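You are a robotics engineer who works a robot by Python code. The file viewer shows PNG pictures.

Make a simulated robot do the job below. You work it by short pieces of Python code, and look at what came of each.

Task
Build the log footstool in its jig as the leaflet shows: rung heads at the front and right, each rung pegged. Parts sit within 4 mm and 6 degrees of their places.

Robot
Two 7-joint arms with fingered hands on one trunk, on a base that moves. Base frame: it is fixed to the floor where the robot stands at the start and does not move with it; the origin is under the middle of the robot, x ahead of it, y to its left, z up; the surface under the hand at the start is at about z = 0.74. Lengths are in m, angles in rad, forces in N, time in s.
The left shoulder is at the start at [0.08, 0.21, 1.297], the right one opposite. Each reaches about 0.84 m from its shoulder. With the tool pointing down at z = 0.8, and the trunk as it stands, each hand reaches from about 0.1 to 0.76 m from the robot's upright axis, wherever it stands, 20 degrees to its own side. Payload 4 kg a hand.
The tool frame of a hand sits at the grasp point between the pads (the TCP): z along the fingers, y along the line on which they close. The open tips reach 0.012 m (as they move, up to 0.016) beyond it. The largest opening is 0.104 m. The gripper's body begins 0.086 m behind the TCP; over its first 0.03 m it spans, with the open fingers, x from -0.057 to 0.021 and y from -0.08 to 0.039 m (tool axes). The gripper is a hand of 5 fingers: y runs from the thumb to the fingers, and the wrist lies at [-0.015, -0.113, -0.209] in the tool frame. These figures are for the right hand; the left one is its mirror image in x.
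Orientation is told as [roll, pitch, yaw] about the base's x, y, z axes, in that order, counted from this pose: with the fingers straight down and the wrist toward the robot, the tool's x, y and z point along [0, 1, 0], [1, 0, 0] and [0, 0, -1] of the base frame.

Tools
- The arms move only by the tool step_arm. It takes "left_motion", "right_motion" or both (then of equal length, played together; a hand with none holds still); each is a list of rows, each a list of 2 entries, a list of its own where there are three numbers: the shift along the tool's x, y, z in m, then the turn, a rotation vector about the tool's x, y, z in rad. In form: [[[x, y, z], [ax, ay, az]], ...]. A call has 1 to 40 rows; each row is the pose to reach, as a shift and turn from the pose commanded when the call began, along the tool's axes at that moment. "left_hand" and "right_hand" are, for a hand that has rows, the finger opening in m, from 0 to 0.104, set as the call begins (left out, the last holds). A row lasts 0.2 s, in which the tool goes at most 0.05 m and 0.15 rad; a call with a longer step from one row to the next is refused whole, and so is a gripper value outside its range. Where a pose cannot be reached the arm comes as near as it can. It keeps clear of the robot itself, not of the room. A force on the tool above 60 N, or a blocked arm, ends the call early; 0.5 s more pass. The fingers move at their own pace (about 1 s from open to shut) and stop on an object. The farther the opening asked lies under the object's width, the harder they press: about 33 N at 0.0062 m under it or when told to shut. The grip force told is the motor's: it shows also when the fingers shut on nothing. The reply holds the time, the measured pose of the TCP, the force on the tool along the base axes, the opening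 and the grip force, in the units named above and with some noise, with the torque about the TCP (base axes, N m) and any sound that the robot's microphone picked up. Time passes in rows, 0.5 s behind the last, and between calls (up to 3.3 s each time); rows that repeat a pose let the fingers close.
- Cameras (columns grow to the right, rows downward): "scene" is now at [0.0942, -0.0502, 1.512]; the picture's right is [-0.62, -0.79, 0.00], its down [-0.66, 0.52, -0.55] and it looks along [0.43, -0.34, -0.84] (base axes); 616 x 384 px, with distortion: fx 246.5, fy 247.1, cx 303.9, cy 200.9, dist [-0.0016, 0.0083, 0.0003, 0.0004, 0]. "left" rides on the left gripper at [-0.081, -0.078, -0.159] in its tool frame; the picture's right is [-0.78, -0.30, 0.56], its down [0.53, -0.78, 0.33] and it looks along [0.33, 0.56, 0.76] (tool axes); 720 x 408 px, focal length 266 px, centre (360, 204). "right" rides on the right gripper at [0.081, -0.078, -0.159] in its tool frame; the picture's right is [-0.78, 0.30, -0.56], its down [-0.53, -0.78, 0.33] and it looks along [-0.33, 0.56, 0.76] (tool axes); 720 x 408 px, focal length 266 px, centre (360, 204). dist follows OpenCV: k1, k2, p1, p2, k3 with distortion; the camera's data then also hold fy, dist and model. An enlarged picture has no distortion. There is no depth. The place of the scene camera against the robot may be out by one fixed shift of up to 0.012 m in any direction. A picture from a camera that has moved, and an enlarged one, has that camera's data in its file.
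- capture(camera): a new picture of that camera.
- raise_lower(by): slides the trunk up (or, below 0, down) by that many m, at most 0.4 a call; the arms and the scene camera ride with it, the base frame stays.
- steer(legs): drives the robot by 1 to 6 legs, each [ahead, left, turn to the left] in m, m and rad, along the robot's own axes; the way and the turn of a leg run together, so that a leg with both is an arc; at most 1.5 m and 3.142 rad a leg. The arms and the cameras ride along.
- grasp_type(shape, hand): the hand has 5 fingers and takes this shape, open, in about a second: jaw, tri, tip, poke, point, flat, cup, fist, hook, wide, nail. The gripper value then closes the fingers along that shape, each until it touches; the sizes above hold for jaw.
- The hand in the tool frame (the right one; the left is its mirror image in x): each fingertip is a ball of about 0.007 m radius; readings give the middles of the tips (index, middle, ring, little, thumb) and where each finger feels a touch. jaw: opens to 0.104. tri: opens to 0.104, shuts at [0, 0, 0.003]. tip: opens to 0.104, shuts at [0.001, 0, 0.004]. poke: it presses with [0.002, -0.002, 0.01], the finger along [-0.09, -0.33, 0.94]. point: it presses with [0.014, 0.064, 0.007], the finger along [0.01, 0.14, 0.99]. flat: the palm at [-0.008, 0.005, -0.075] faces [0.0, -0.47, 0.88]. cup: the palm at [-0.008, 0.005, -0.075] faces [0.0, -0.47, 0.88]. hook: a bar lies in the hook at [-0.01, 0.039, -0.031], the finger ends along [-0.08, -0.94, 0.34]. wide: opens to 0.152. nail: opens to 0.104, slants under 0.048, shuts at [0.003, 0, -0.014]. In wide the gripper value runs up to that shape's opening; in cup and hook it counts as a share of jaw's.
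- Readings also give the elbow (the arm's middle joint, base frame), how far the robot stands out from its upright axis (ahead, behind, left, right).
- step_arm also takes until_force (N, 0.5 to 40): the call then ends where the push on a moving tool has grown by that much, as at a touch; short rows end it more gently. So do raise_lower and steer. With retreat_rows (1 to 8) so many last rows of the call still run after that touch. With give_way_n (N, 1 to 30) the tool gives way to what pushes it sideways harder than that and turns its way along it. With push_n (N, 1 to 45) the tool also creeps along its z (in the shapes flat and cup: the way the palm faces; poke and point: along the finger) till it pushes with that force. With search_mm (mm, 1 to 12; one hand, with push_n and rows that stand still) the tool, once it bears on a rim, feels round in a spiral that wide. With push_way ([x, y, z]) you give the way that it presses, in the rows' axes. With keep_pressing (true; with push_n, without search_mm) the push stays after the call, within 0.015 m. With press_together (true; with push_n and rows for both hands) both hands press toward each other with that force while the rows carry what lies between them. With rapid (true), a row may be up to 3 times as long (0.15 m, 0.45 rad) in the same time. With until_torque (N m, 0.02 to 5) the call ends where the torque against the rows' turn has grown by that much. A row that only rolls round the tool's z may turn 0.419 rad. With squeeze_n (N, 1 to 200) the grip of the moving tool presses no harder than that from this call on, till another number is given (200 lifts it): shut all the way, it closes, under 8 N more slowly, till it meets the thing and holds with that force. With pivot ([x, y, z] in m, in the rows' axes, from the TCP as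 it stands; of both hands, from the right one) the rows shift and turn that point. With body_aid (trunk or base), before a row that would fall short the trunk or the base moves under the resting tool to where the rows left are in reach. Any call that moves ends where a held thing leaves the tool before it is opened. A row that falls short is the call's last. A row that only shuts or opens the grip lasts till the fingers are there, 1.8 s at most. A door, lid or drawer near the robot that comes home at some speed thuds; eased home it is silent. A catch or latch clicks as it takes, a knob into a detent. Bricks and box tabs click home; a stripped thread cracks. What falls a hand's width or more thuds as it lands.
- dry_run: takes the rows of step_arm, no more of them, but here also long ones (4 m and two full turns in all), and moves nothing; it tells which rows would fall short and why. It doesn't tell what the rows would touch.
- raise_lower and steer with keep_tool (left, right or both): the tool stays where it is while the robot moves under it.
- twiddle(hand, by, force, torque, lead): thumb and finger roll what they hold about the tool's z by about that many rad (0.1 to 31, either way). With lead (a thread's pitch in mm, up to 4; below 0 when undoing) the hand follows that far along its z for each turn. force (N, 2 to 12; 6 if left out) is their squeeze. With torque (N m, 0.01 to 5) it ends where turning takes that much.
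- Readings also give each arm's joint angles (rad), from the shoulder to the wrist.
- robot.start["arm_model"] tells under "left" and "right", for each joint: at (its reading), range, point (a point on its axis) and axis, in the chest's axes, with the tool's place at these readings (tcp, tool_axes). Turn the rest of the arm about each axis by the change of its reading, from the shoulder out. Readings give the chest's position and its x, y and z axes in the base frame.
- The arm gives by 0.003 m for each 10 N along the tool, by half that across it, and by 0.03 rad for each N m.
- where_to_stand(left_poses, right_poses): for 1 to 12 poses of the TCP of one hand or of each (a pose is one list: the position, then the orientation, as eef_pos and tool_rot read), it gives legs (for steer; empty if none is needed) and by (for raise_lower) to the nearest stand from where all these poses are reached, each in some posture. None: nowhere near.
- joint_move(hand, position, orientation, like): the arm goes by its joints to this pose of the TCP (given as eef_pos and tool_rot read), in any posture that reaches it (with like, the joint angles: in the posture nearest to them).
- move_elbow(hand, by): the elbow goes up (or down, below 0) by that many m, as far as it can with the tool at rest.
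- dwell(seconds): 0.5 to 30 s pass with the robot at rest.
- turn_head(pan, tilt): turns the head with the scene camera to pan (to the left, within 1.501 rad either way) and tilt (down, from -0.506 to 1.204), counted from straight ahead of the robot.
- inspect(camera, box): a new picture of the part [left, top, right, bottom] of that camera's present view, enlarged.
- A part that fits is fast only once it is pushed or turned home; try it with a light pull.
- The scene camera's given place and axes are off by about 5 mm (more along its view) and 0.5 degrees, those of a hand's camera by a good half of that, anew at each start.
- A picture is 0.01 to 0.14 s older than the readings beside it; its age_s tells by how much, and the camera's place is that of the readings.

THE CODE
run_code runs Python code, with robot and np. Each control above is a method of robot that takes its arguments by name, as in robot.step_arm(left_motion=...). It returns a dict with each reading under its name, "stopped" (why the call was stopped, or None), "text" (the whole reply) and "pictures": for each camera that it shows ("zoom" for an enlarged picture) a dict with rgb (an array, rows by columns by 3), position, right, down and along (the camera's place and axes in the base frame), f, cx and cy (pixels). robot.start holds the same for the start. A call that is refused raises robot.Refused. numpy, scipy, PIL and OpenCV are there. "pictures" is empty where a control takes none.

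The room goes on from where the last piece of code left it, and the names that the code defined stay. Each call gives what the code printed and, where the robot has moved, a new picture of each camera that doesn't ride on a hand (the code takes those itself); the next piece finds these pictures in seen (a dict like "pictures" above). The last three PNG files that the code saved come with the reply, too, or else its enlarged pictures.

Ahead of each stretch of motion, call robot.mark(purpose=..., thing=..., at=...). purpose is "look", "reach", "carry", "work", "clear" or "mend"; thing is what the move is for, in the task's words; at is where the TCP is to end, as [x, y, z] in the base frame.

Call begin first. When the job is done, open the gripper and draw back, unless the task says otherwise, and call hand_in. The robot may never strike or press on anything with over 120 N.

Request:
begin()

```text
The code runs in /workdir/runs/start0.
time_s: 0.0
left_eef_pos: [0.4251, -0.0504, 0.9926]
left_tool_rot: [0.001, 0.001, 0.001]
left_wrist_force: [-0.7, -0.2, 0.0]
left_moment: [0.01, 0.03, 0.0]
left_gripper_width: 0.1038
left_grasp_force: 0.0
left_shape: jaw
left_fingertips: [[-0.0063, 0.0573, 0.0028], [0.0114, 0.0597, 0.0045], [0.0278, 0.0599, 0.0001], [0.0432, 0.0567, -0.0187], [0.0, -0.0589, 0.0011]]
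left_joint angles: [-0.677, 0.417, -0.176, 1.77, -0.405, -1.717, 0.698]
left_elbow: [0.1638, 0.1476, 1.0129]
right_eef_pos: [0.3155, -0.3558, 1.0355]
right_tool_rot: [-0.001, 0.002, 0.001]
right_wrist_force: [-0.1, 0.3, 0.2]
right_moment: [0.01, -0.01, 0.06]
right_gripper_width: 0.1036
right_grasp_force: 0.1
right_shape: jaw
right_fingertips: [[0.0063, 0.0578, 0.0035], [-0.0115, 0.0589, 0.0042], [-0.0276, 0.0588, -0.0004], [-0.0433, 0.0568, -0.0195], [0.0001, -0.0592, 0.0016]]
right_joint angles: [0.764, 0.168, 0.169, 2.309, 0.531, -1.998, -0.595]
right_elbow: [0.1052, -0.2269, 0.998]
trunk travel left (down, up): [-0.672, 0.168]
robot x, y, heading: [-0.0006, 0.0015, 0.002]
stands out: [0.501, 0.27, 0.3, 0.419]
chest position: [0.0018, -0.0014, 1.2969]
chest axes: [[1.0, 0.0, -0.0016], [0.0, 1.0, 0.0009], [0.0016, -0.0009, 1.0]]
head pan, tilt: [-0.668, 0.991]
at 0 s; pictures: scene
```

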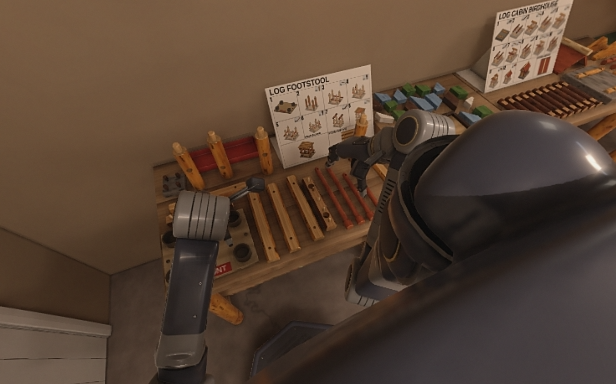

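```python
import numpy as np
from PIL import Image
print(robot.start.keys())
print(robot.start['arm_model'])
def save(p,name,scale=1):
    im=Image.fromarray(p['rgb'])
    if scale!=1: im=im.resize((int(im.width*scale),int(im.height*scale)),Image.LANCZOS)
    im.save(name)
r=robot.inspect(camera='scene',box=[255,60,385,170]); z=r['pictures']['zoom']; print({k:v for k,v in z.items() if k!='rgb'}, z['rgb'].shape); save(z,'a.png')
r=robot.inspect(camera='scene',box=[140,110,400,320]); save(r['pictures']['zoom'],'b.png')
```

```text
dict_keys(['stopped', 'text', 'time_s', 'left_eef_pos', 'left_tool_rot', 'left_wrist_force', 'left_moment', 'left_gripper_width', 'left_grasp_force', 'left_shape', 'left_fingertips', 'left_joint angles', 'left_elbow', 'right_eef_pos', 'right_tool_rot', 'right_wrist_force', 'right_moment', 'right_gripper_width', 'right_grasp_force', 'right_shape', 'right_fingertips', 'right_joint angles', 'right_elbow', 'trunk travel left (down, up)', 'robot x, y, heading', 'stands out', 'chest position', 'chest axes', 'head pan, tilt', 'pictures', 'arm_model'])
{'left': {'at': [-0.67632, 0.41748, -0.1761, 1.77046, -0.40492, -1.71653, 0.69778], 'range': [[-1.8675, 1.8675], [-1.15192, 2.16421], [-2.56563, 2.56563], [0.03491, 2.56563], [-2.86234, 2.86234], [-2.00713, 2.00713], [-3.00197, 3.00197]], 'point': [[0.0778, 0.2113, 0.07], [0.0779, 0.2112, 0.0], [0.1065, 0.1883, -0.0822], [0.1614, 0.1488, -0.282], [0.2024, 0.0956, -0.2106], [0.3078, -0.034, -0.0935], [0.3501, -0.034, -0.1493]], 'axis': [[-0.0016, 0.0009, 1.0], [-0.626, -0.7798, -0.0003], [-0.3177, 0.2547, 0.9133], [-0.741, -0.6676, -0.0716], [-0.5167, 0.6351, -0.5741], [-0.5122, -0.7667, -0.3872], [-0.6037, 0.0007, 0.7972]], 'slides': [False, False, False, False, False, False, False], 'tcp': [0.4218, -0.0492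, -0.3024], 'tool_axes': [[0.0, 1.0, -0.0009], [1.0, 0.0, 0.0023], [0.0023, -0.0009, -1.0]]}, 'right': {'at': [0.76411, 0.16685, 0.17, 2.30855, 0.53058, -1.99788, -0.59568], 'range': [[-1.8675, 1.8675], [-1.15192, 2.16421], [-2.56563, 2.56563], [0.03491, 2.56563], [-2.86234, 2.86234], [-2.00713, 2.00713], [-3.00197, 3.00197]], 'point': [[0.0778, -0.2087, 0.0704], [0.0779, -0.2088, 0.0004], [0.0888, -0.2192, -0.0883], [0.1027, -0.2277, -0.2986], [0.1267, -0.2642, -0.2109], [0.1982, -0.3682, -0.0506], [0.2404, -0.3683, -0.1064]], 'axis': [[0.0016, -0.0009, -1.0], [-0.6919, -0.722, -0.0005], [0.1216, -0.1159, -0.9858], [-0.8023, -0.5962, -0.0289], [0.3507, -0.5099, 0.7855], [-0.4476, -0.828, -0.3377], [0.6035, -0.001, -0.7974]], 'slides': [False, False, False, False, False, False, False], 'tcp': [0.3121, -0.3535, -0.2596], 'tool_axes': [[0.0002, 1.0, -0.0011], [1.0, -0.0002, 0.0021], [0.0021, -0.0011, -1.0]]}}
{'position': array([ 0.0942, -0.0502,  1.512 ]), 'right': array([-6.196e-01, -7.850e-01,  3.000e-04]), 'down': array([-0.6578,  0.519 , -0.5458]), 'along': array([ 0.4283, -0.3383, -0.8379]), 'f': 864.6, 'cx': 251.4, 'cy': 493.1, 'age_s': 0.021} (385, 616, 3)
at 0 s; pictures: a.png, b.png
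```

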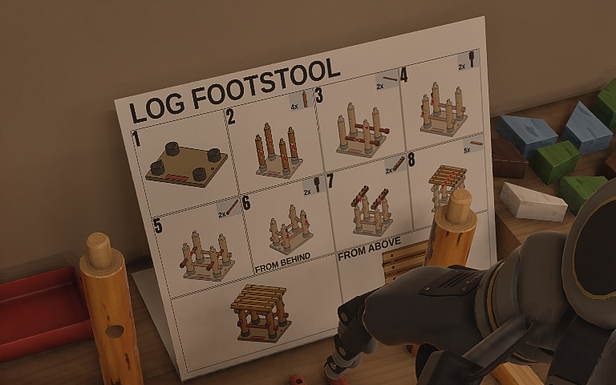

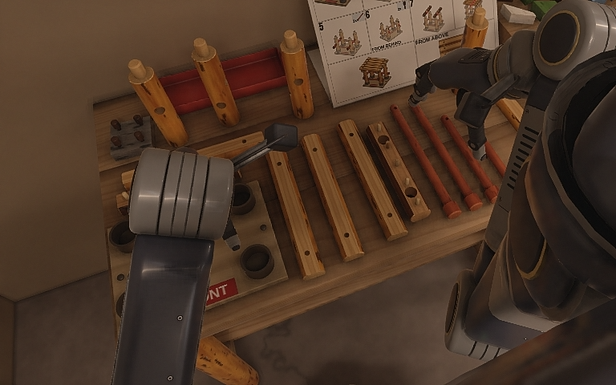

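```python
r=robot.inspect(camera='scene',box=[265,78,325,118]); save(r['pictures']['zoom'],'a.png',2)
r=robot.inspect(camera='scene',box=[318,70,378,110]); save(r['pictures']['zoom'],'b.png',2)
r=robot.inspect(camera='scene',box=[272,100,372,165]); save(r['pictures']['zoom'],'c.png',2)
```

```text
at 0 s; pictures: a.png, b.png, c.png
```

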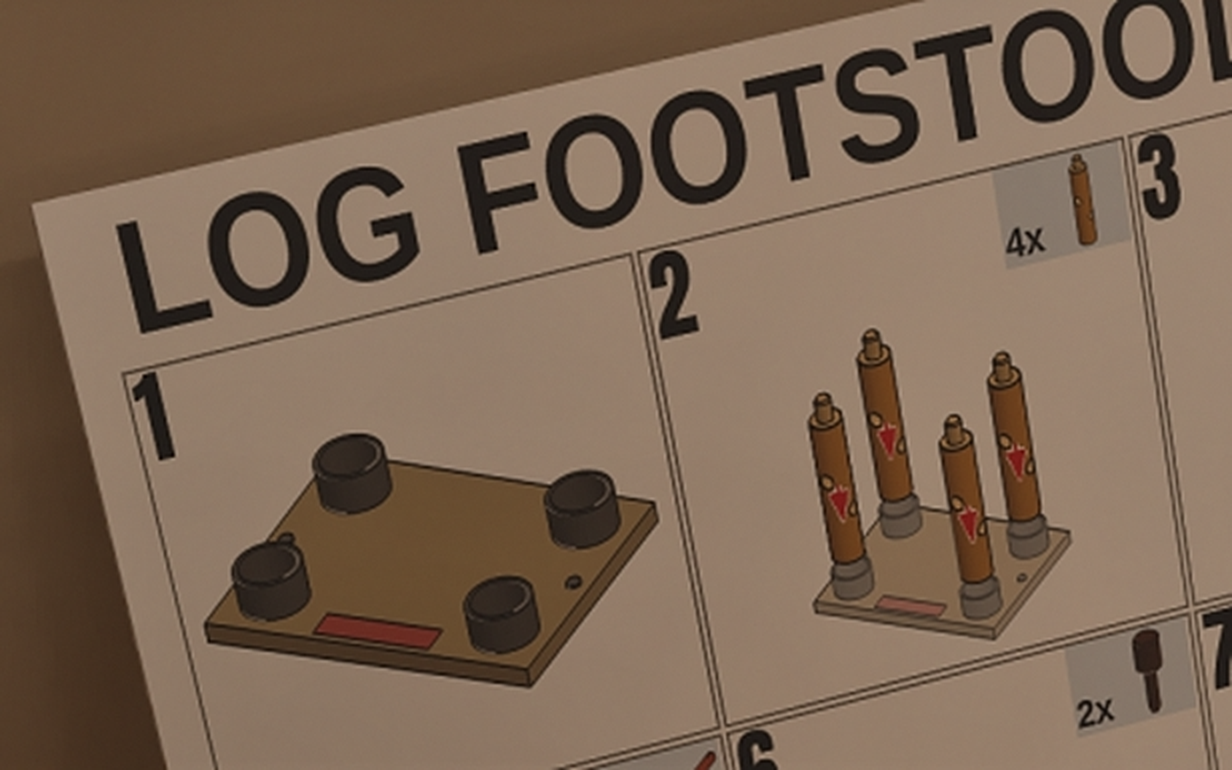

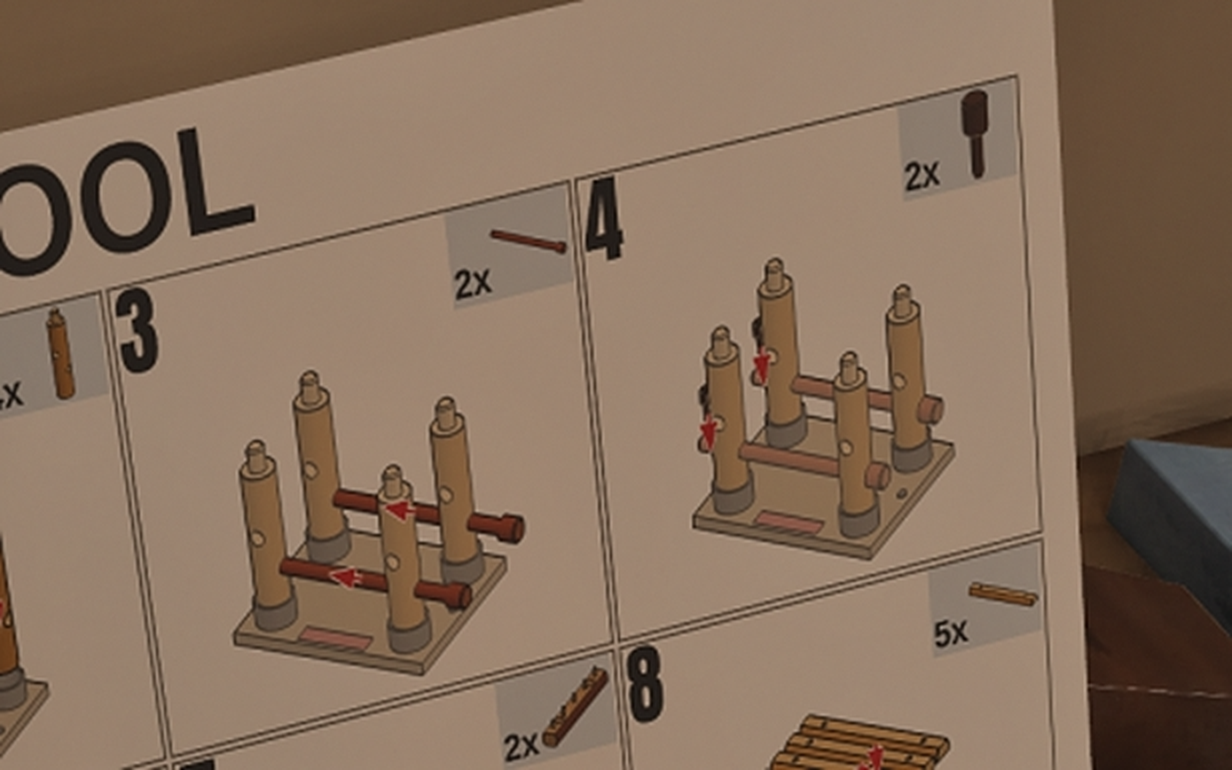

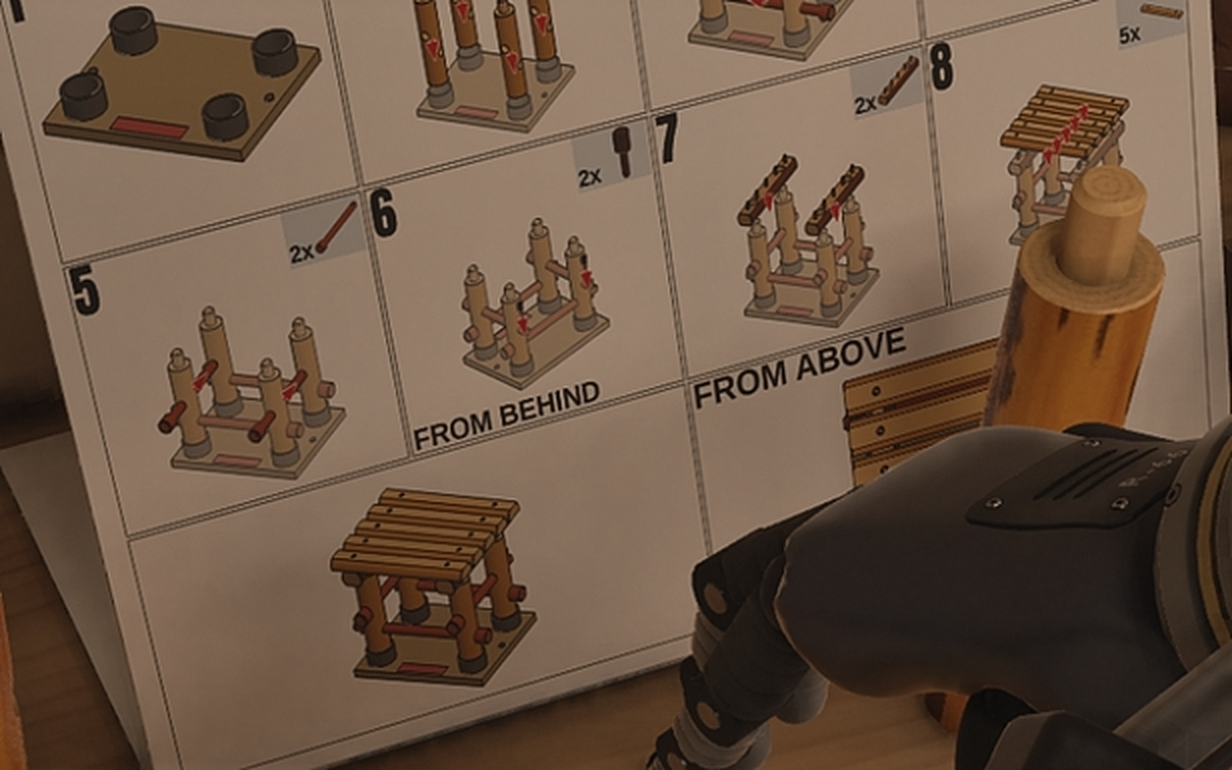

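```python
r=robot.capture(camera='left'); L0=r['pictures']['left']; save(L0,'a.png',2); print({k:v for k,v in L0.items() if k!='rgb'})
r=robot.capture(camera='right'); R0=r['pictures']['right']; save(R0,'b.png',2); print({k:v for k,v in R0.items() if k!='rgb'})
r=robot.capture(camera='scene'); S0=r['pictures']['scene']; save(S0,'c.png',2); print({k:v for k,v in S0.items() if k!='rgb'})
```

```text
{'position': array([ 0.3469, -0.1315,  1.1518]), 'right': array([-0.2962, -0.7765, -0.5561]), 'down': array([-0.7773,  0.5344, -0.3321]), 'along': array([ 0.5551,  0.3338, -0.7618]), 'f': 265.6, 'cx': 360.0, 'cy': 204.0, 'age_s': 0.03}
{'position': array([ 0.2355, -0.2726,  1.1954]), 'right': array([ 0.2966, -0.7766,  0.5559]), 'down': array([-0.7776, -0.5342, -0.3315]), 'along': array([ 0.5544, -0.334 , -0.7623]), 'f': 265.6, 'cx': 360.0, 'cy': 204.0, 'age_s': 0.014}
{'position': array([ 0.0942, -0.0502,  1.512 ]), 'right': array([-6.196e-01, -7.850e-01,  3.000e-04]), 'down': array([-0.6578,  0.519 , -0.5458]), 'along': array([ 0.4283, -0.3383, -0.8379]), 'f': 246.5, 'cx': 303.9, 'cy': 200.9, 'fy': 247.1, 'dist': array([-0.0016,  0.0083,  0.0003,  0.0004,  0.    ]), 'model': 'radial', 'age_s': 0.021}
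at 0 s; pictures: a.png, b.png, c.png
```

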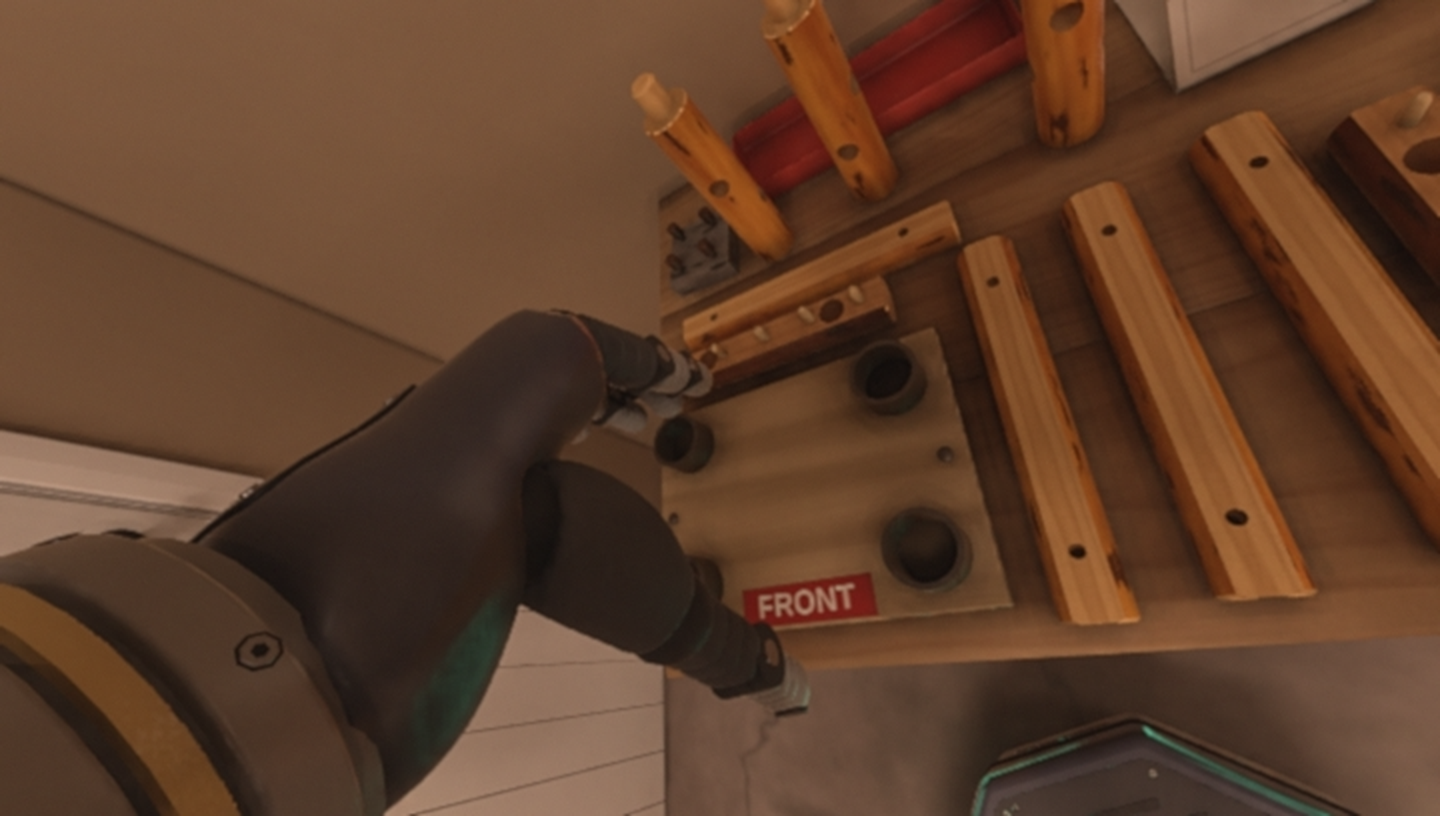

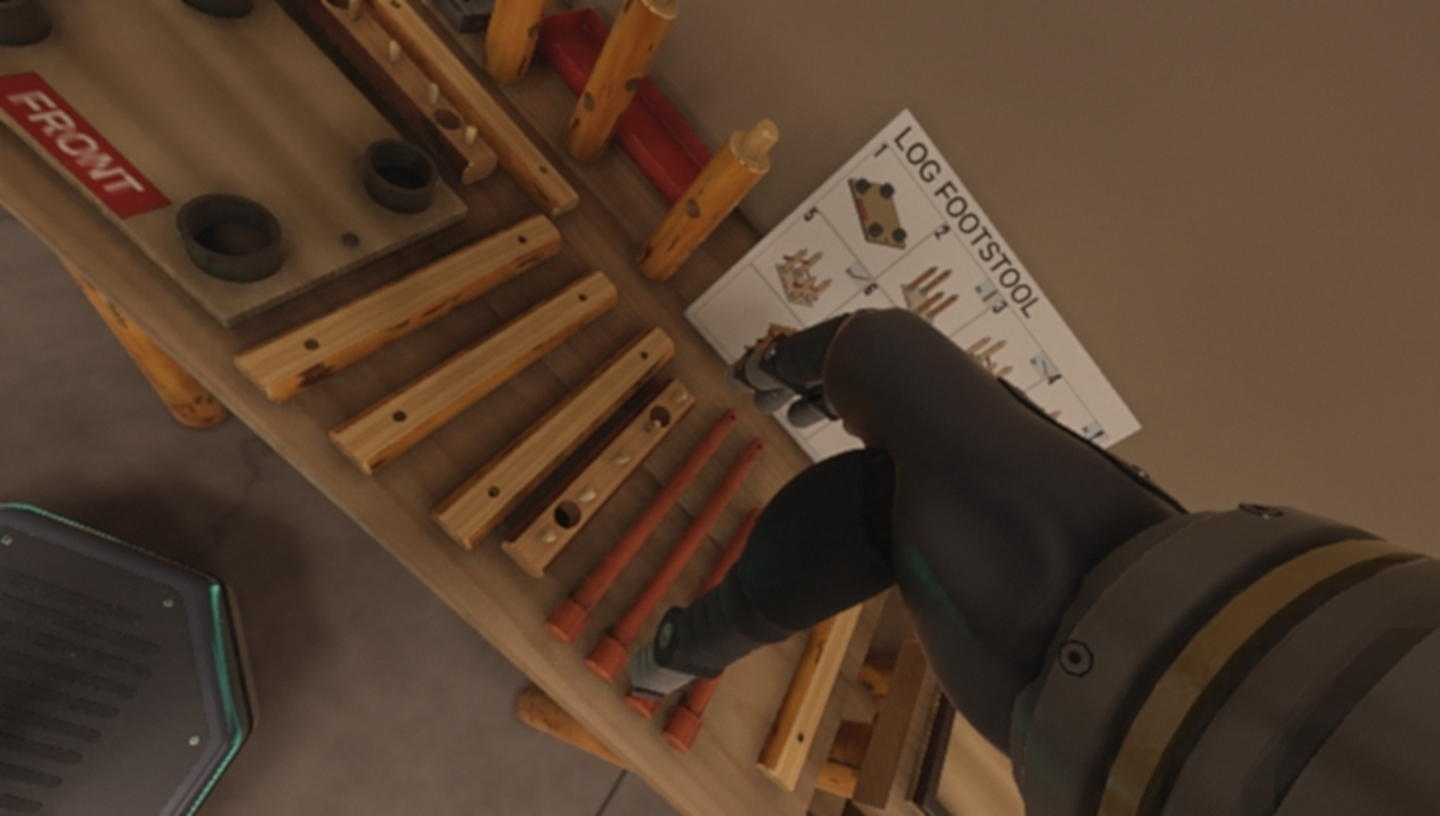

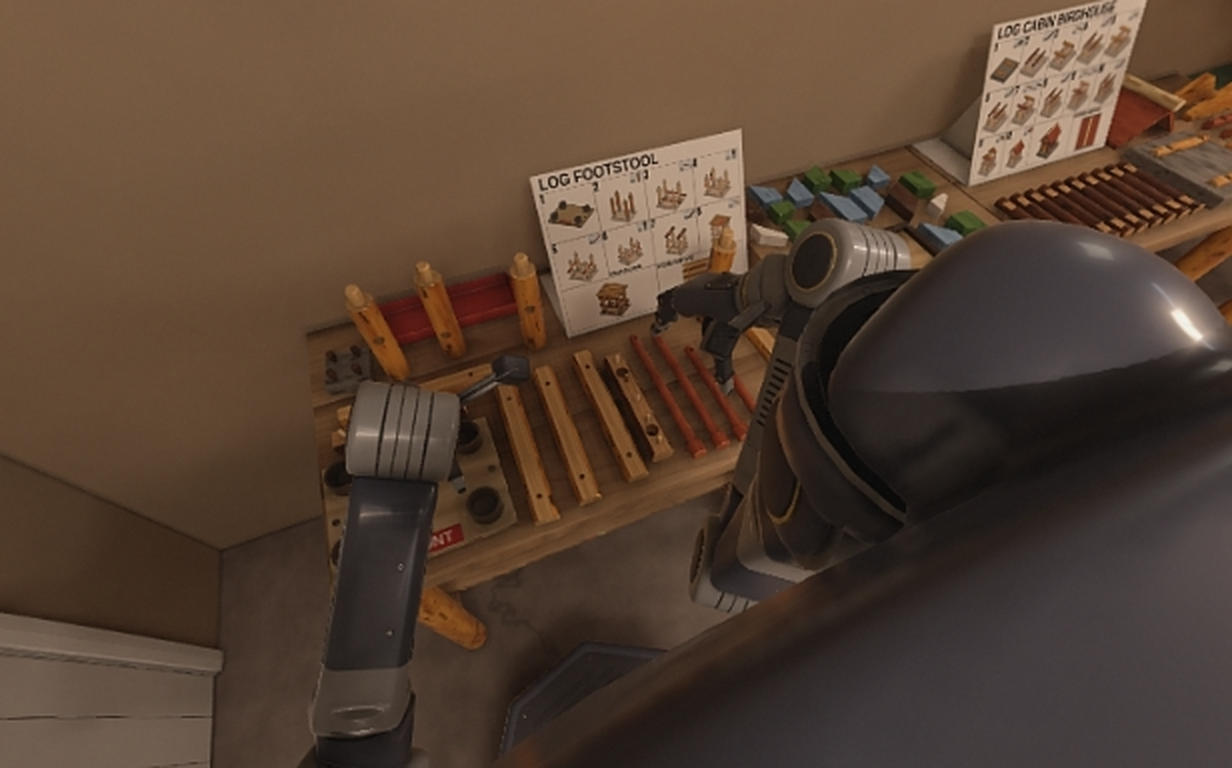

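```python
r=robot.inspect(camera='scene',box=[277,116,327,148]); save(r['pictures']['zoom'],'a.png',2)
r=robot.inspect(camera='scene',box=[322,100,378,135]); save(r['pictures']['zoom'],'b.png',2)
r=robot.inspect(camera='scene',box=[285,130,345,167]); save(r['pictures']['zoom'],'c.png',2)
```

```text
at 0 s; pictures: a.png, b.png, c.png
```

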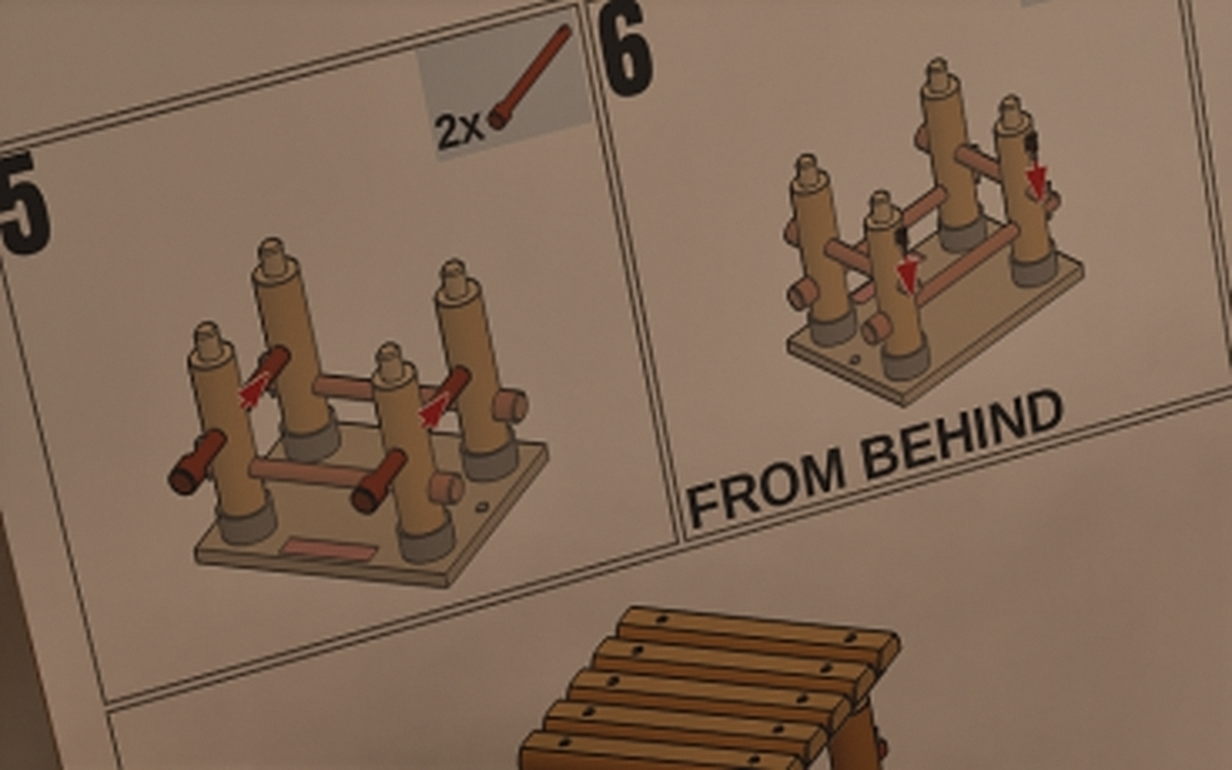

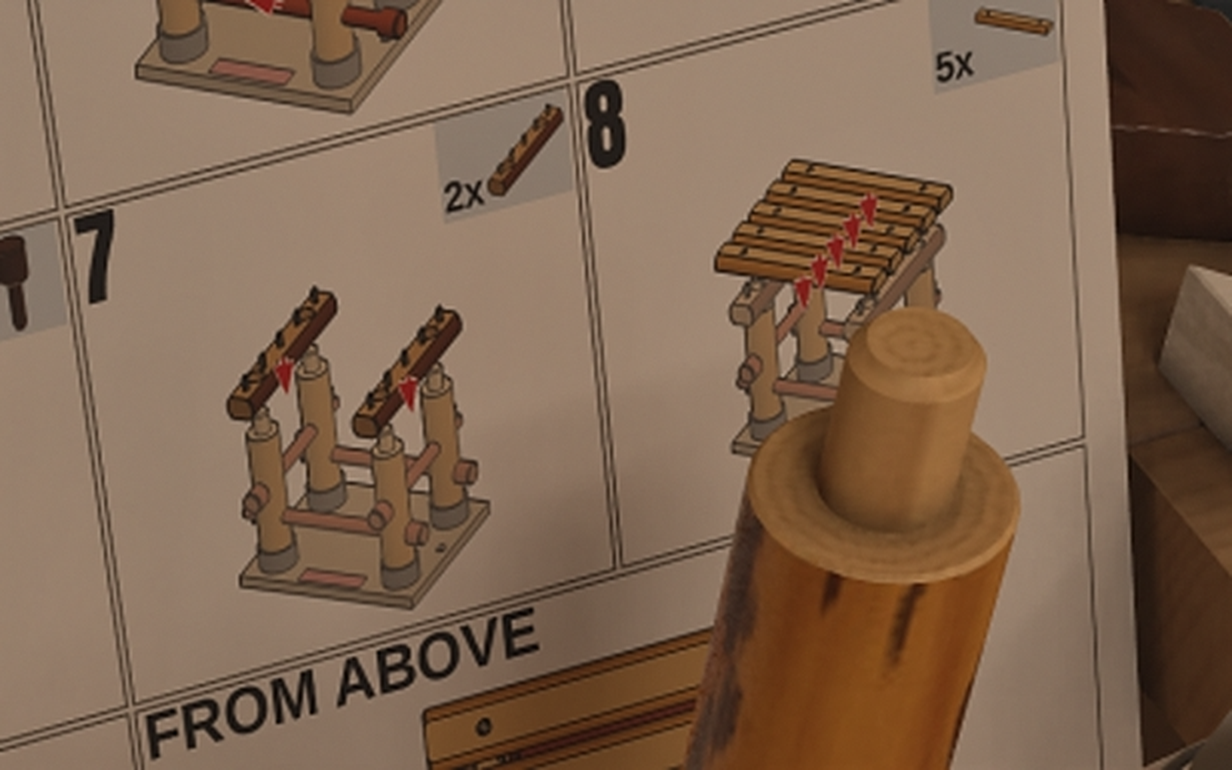

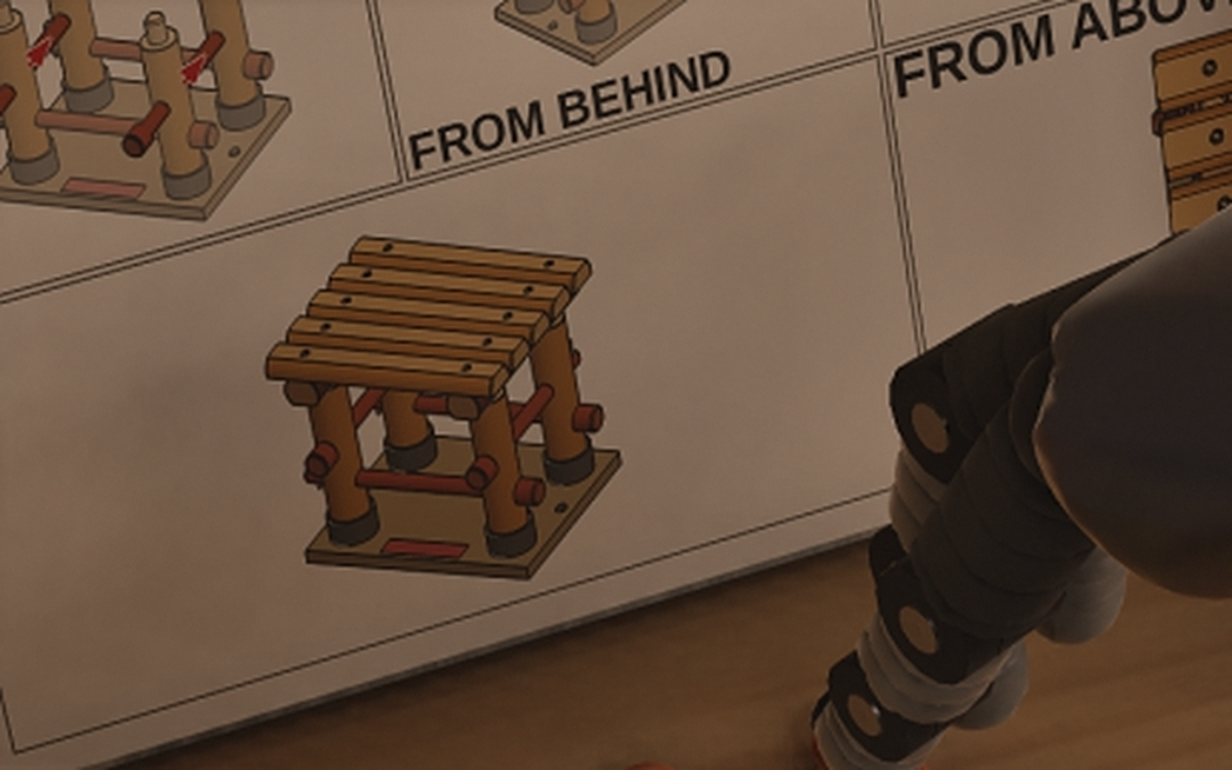

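```python
import cv2
from scipy.spatial.transform import Rotation as Rot
def proj(p,P):
    P=np.asarray(P,float); d=P-p['position']
    x=d@p['right']; y=d@p['down']; z=d@p['along']
    u=x/z; v=y/z
    if 'dist' in p:
        k1,k2,p1,p2,k3=p['dist']; r2=u*u+v*v; s=1+k1*r2+k2*r2*r2+k3*r2**3
        u,v=u*s+2*p1*u*v+p2*(r2+2*u*u), v*s+p1*(r2+2*v*v)+2*p2*u*v
    uu=p['f']*u+p['cx']; vv=p.get('fy',p['f'])*v+p['cy']
    uu=np.where(z>0.01,uu,-1e4)
    return np.stack([uu,vv],-1)
def ray(p,u,v):
    x=(u-p['cx'])/p['f']; y=(v-p['cy'])/p.get('fy',p['f'])
    if 'dist' in p:
        q=cv2.undistortPoints(np.array([[[x,y]]],float),np.eye(3),np.array(p['dist'],float))[0,0]; x,y=q
    d=p['right']*x+p['down']*y+p['along']
    return d/np.linalg.norm(d)
def hit(p,u,v,z):
    d=ray(p,u,v); t=(z-p['position'][2])/d[2]; return p['position']+t*d
def tri(obs):
    A=np.zeros((3,3)); b=np.zeros(3)
    for p,u,v in obs:
        d=ray(p,u,v); M=np.eye(3)-np.outer(d,d); A+=M; b+=M@p['position']
    X=np.linalg.solve(A,b)
    res=[np.linalg.norm(np.cross(X-p['position'],ray(p,u,v))) for p,u,v in obs]
    return X,np.round(res,4)
def ortho(p,z,xr,yr,res=0.001,grid=0.05,name=None,gain=1.3):
    xs=np.arange(xr[1],xr[0],-res); ys=np.arange(yr[1],yr[0],-res)
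    X,Y=np.meshgrid(xs,ys,indexing='ij')
    uv=proj(p,np.stack([X,Y,np.full_like(X,z)],-1)).astype(np.float32)
    im=cv2.remap(p['rgb'],uv[...,0]-0.5,uv[...,1]-0.5,cv2.INTER_CUBIC)
    im=np.clip(im*gain,0,255).astype(np.uint8).copy()
    if grid:
        ov=im.copy()
        for x in np.arange(np.ceil(xr[0]/grid)*grid,xr[1],grid):
            i=int(round((xr[1]-x)/res)); cv2.line(ov,(0,i),(im.shape[1],i),(0,255,255),1); cv2.putText(im,'%.2f'%x,(2,i-2),0,0.4,(255,255,0),1);cv2.putText(ov,'%.2f'%x,(2,i-2),0,0.4,(255,255,0),1)
        for y in np.arange(np.ceil(yr[0]/grid)*grid,yr[1],grid):
            j=int(round((yr[1]-y)/res)); cv2.line(ov,(j,0),(j,im.shape[0]),(0,255,255),1); cv2.putText(im,'%.2f'%y,(j+2,12),0,0.4,(255,255,0),1);cv2.putText(ov,'%.2f'%y,(j+2,12),0,0.4,(255,255,0),1)
        im=cv2.addWeighted(im,0.7,ov,0.3,0)
    if name: Image.fromarray(im).save(name)
    return im
for p,n in ((S0,'a.png'),(L0,'b.png'),(R0,'c.png')):
    ortho(p,0.74,(0.0,0.95),(-0.9,0.4),name=n,grid=0.1)
```

```text
at 0 s; pictures: a.png, b.png, c.png
```

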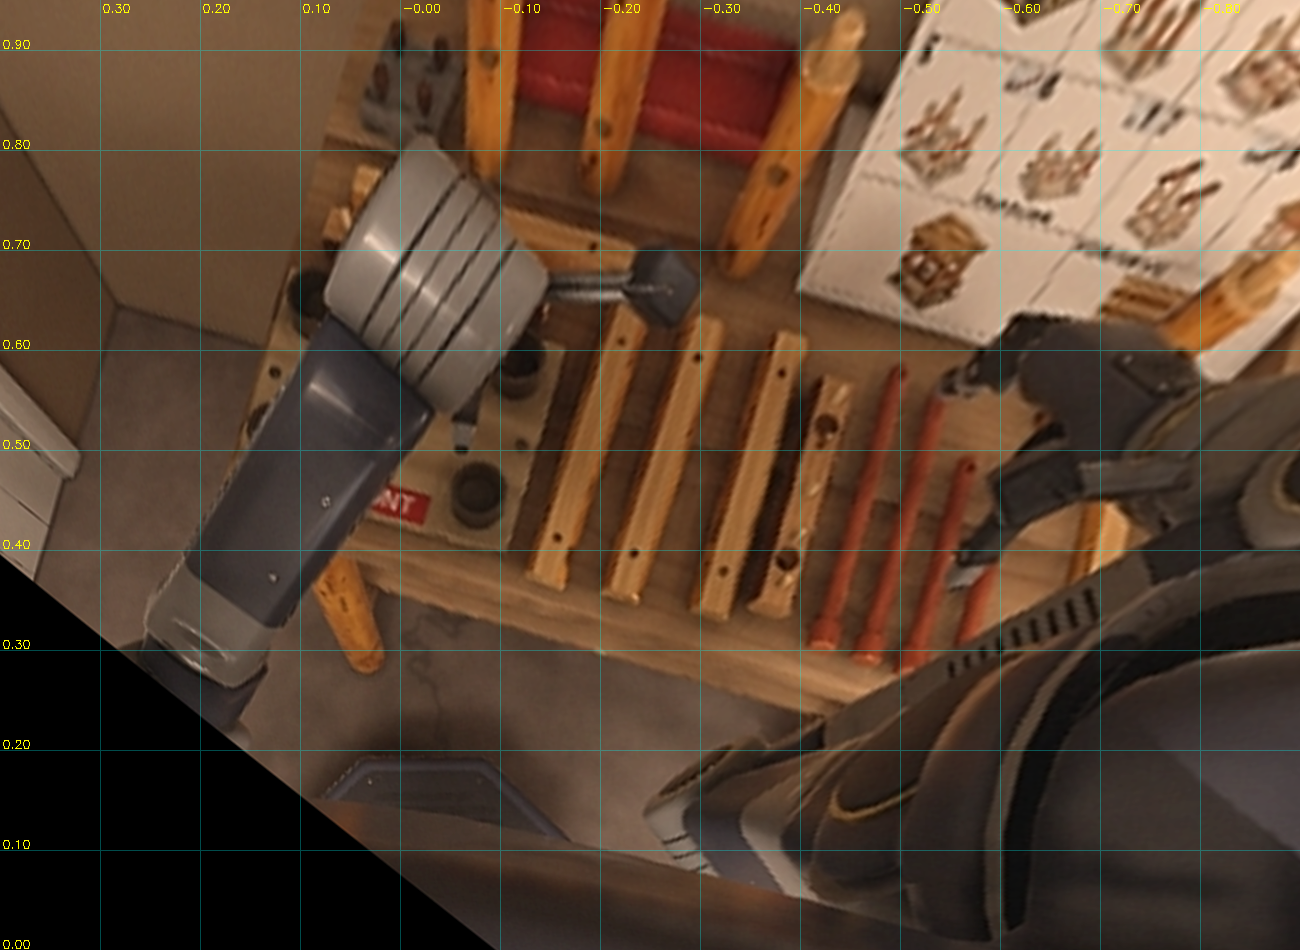

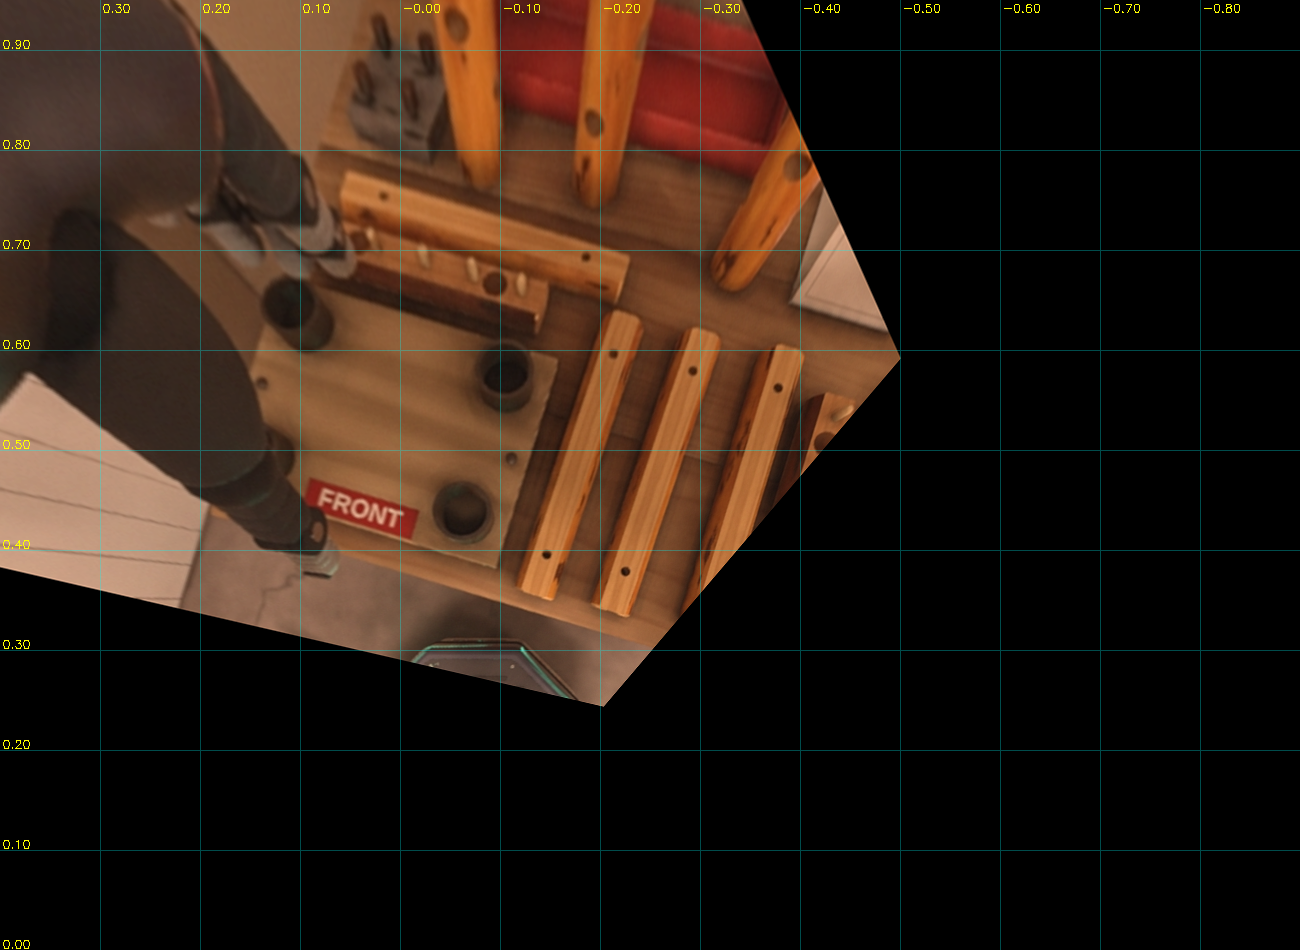

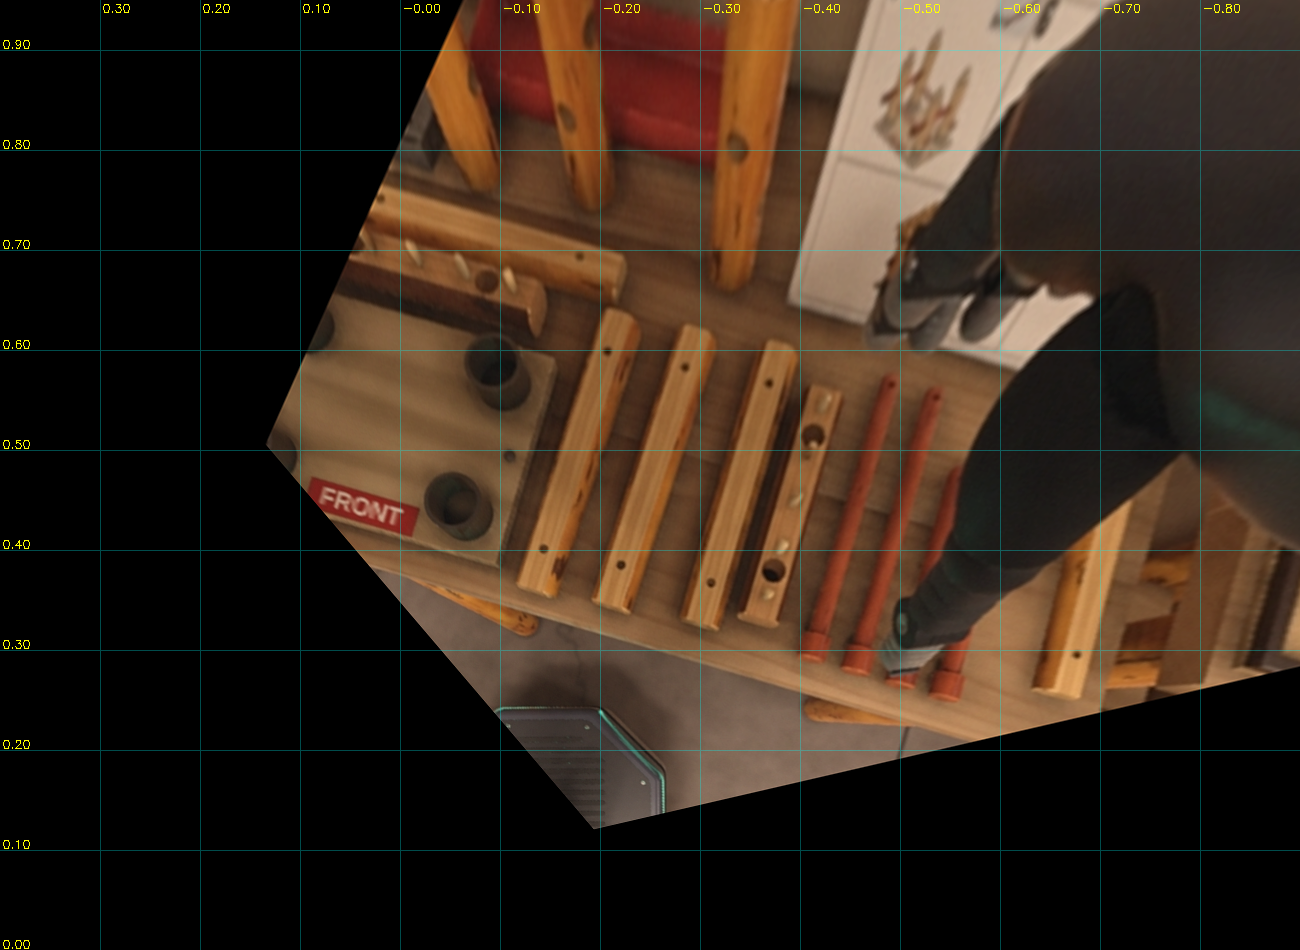

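```python
import time
def zoom(cam,box):
    return robot.inspect(camera=cam,box=[float(b) for b in box])['pictures']['zoom']
t=time.time()
z1=zoom('left',[310,0,490,150]); print(z1['rgb'].shape,{k:v for k,v in z1.items() if k!='rgb'}); save(z1,'a.png',2)
z2=zoom('left',[320,90,400,155]); save(z2,'b.png',2);print(z2['rgb'].shape,{k:v for k,v in z2.items() if k!='rgb'})
z3=zoom('scene',[160,120,280,200]); save(z3,'c.png',2)
print(time.time()-t)
print('corner',hit(S0,111,274,0), hit(S0,0,227,0), hit(S0,160,259,0))
```

```text
(408, 720, 3) {'position': array([ 0.3469, -0.1315,  1.1518]), 'right': array([-0.2962, -0.7765, -0.5561]), 'down': array([-0.7773,  0.5344, -0.3321]), 'along': array([ 0.5551,  0.3338, -0.7618]), 'f': 722.3, 'cx': 251.2, 'cy': 554.9, 'age_s': 0.03}
(408, 720, 3) {'position': array([ 0.3469, -0.1315,  1.1518]), 'right': array([-0.2962, -0.7765, -0.5561]), 'down': array([-0.7773,  0.5344, -0.3321]), 'along': array([ 0.5551,  0.3338, -0.7618]), 'f': 1666.9, 'cx': 360.0, 'cy': 715.6, 'age_s': 0.03}
2.8752777576446533
corner [1.1810621  0.59716851 0.        ] [1.97493808 1.08084247 0.        ] [1.08850062 0.32824211 0.        ]
at 0 s; pictures: a.png, b.png, c.png
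```

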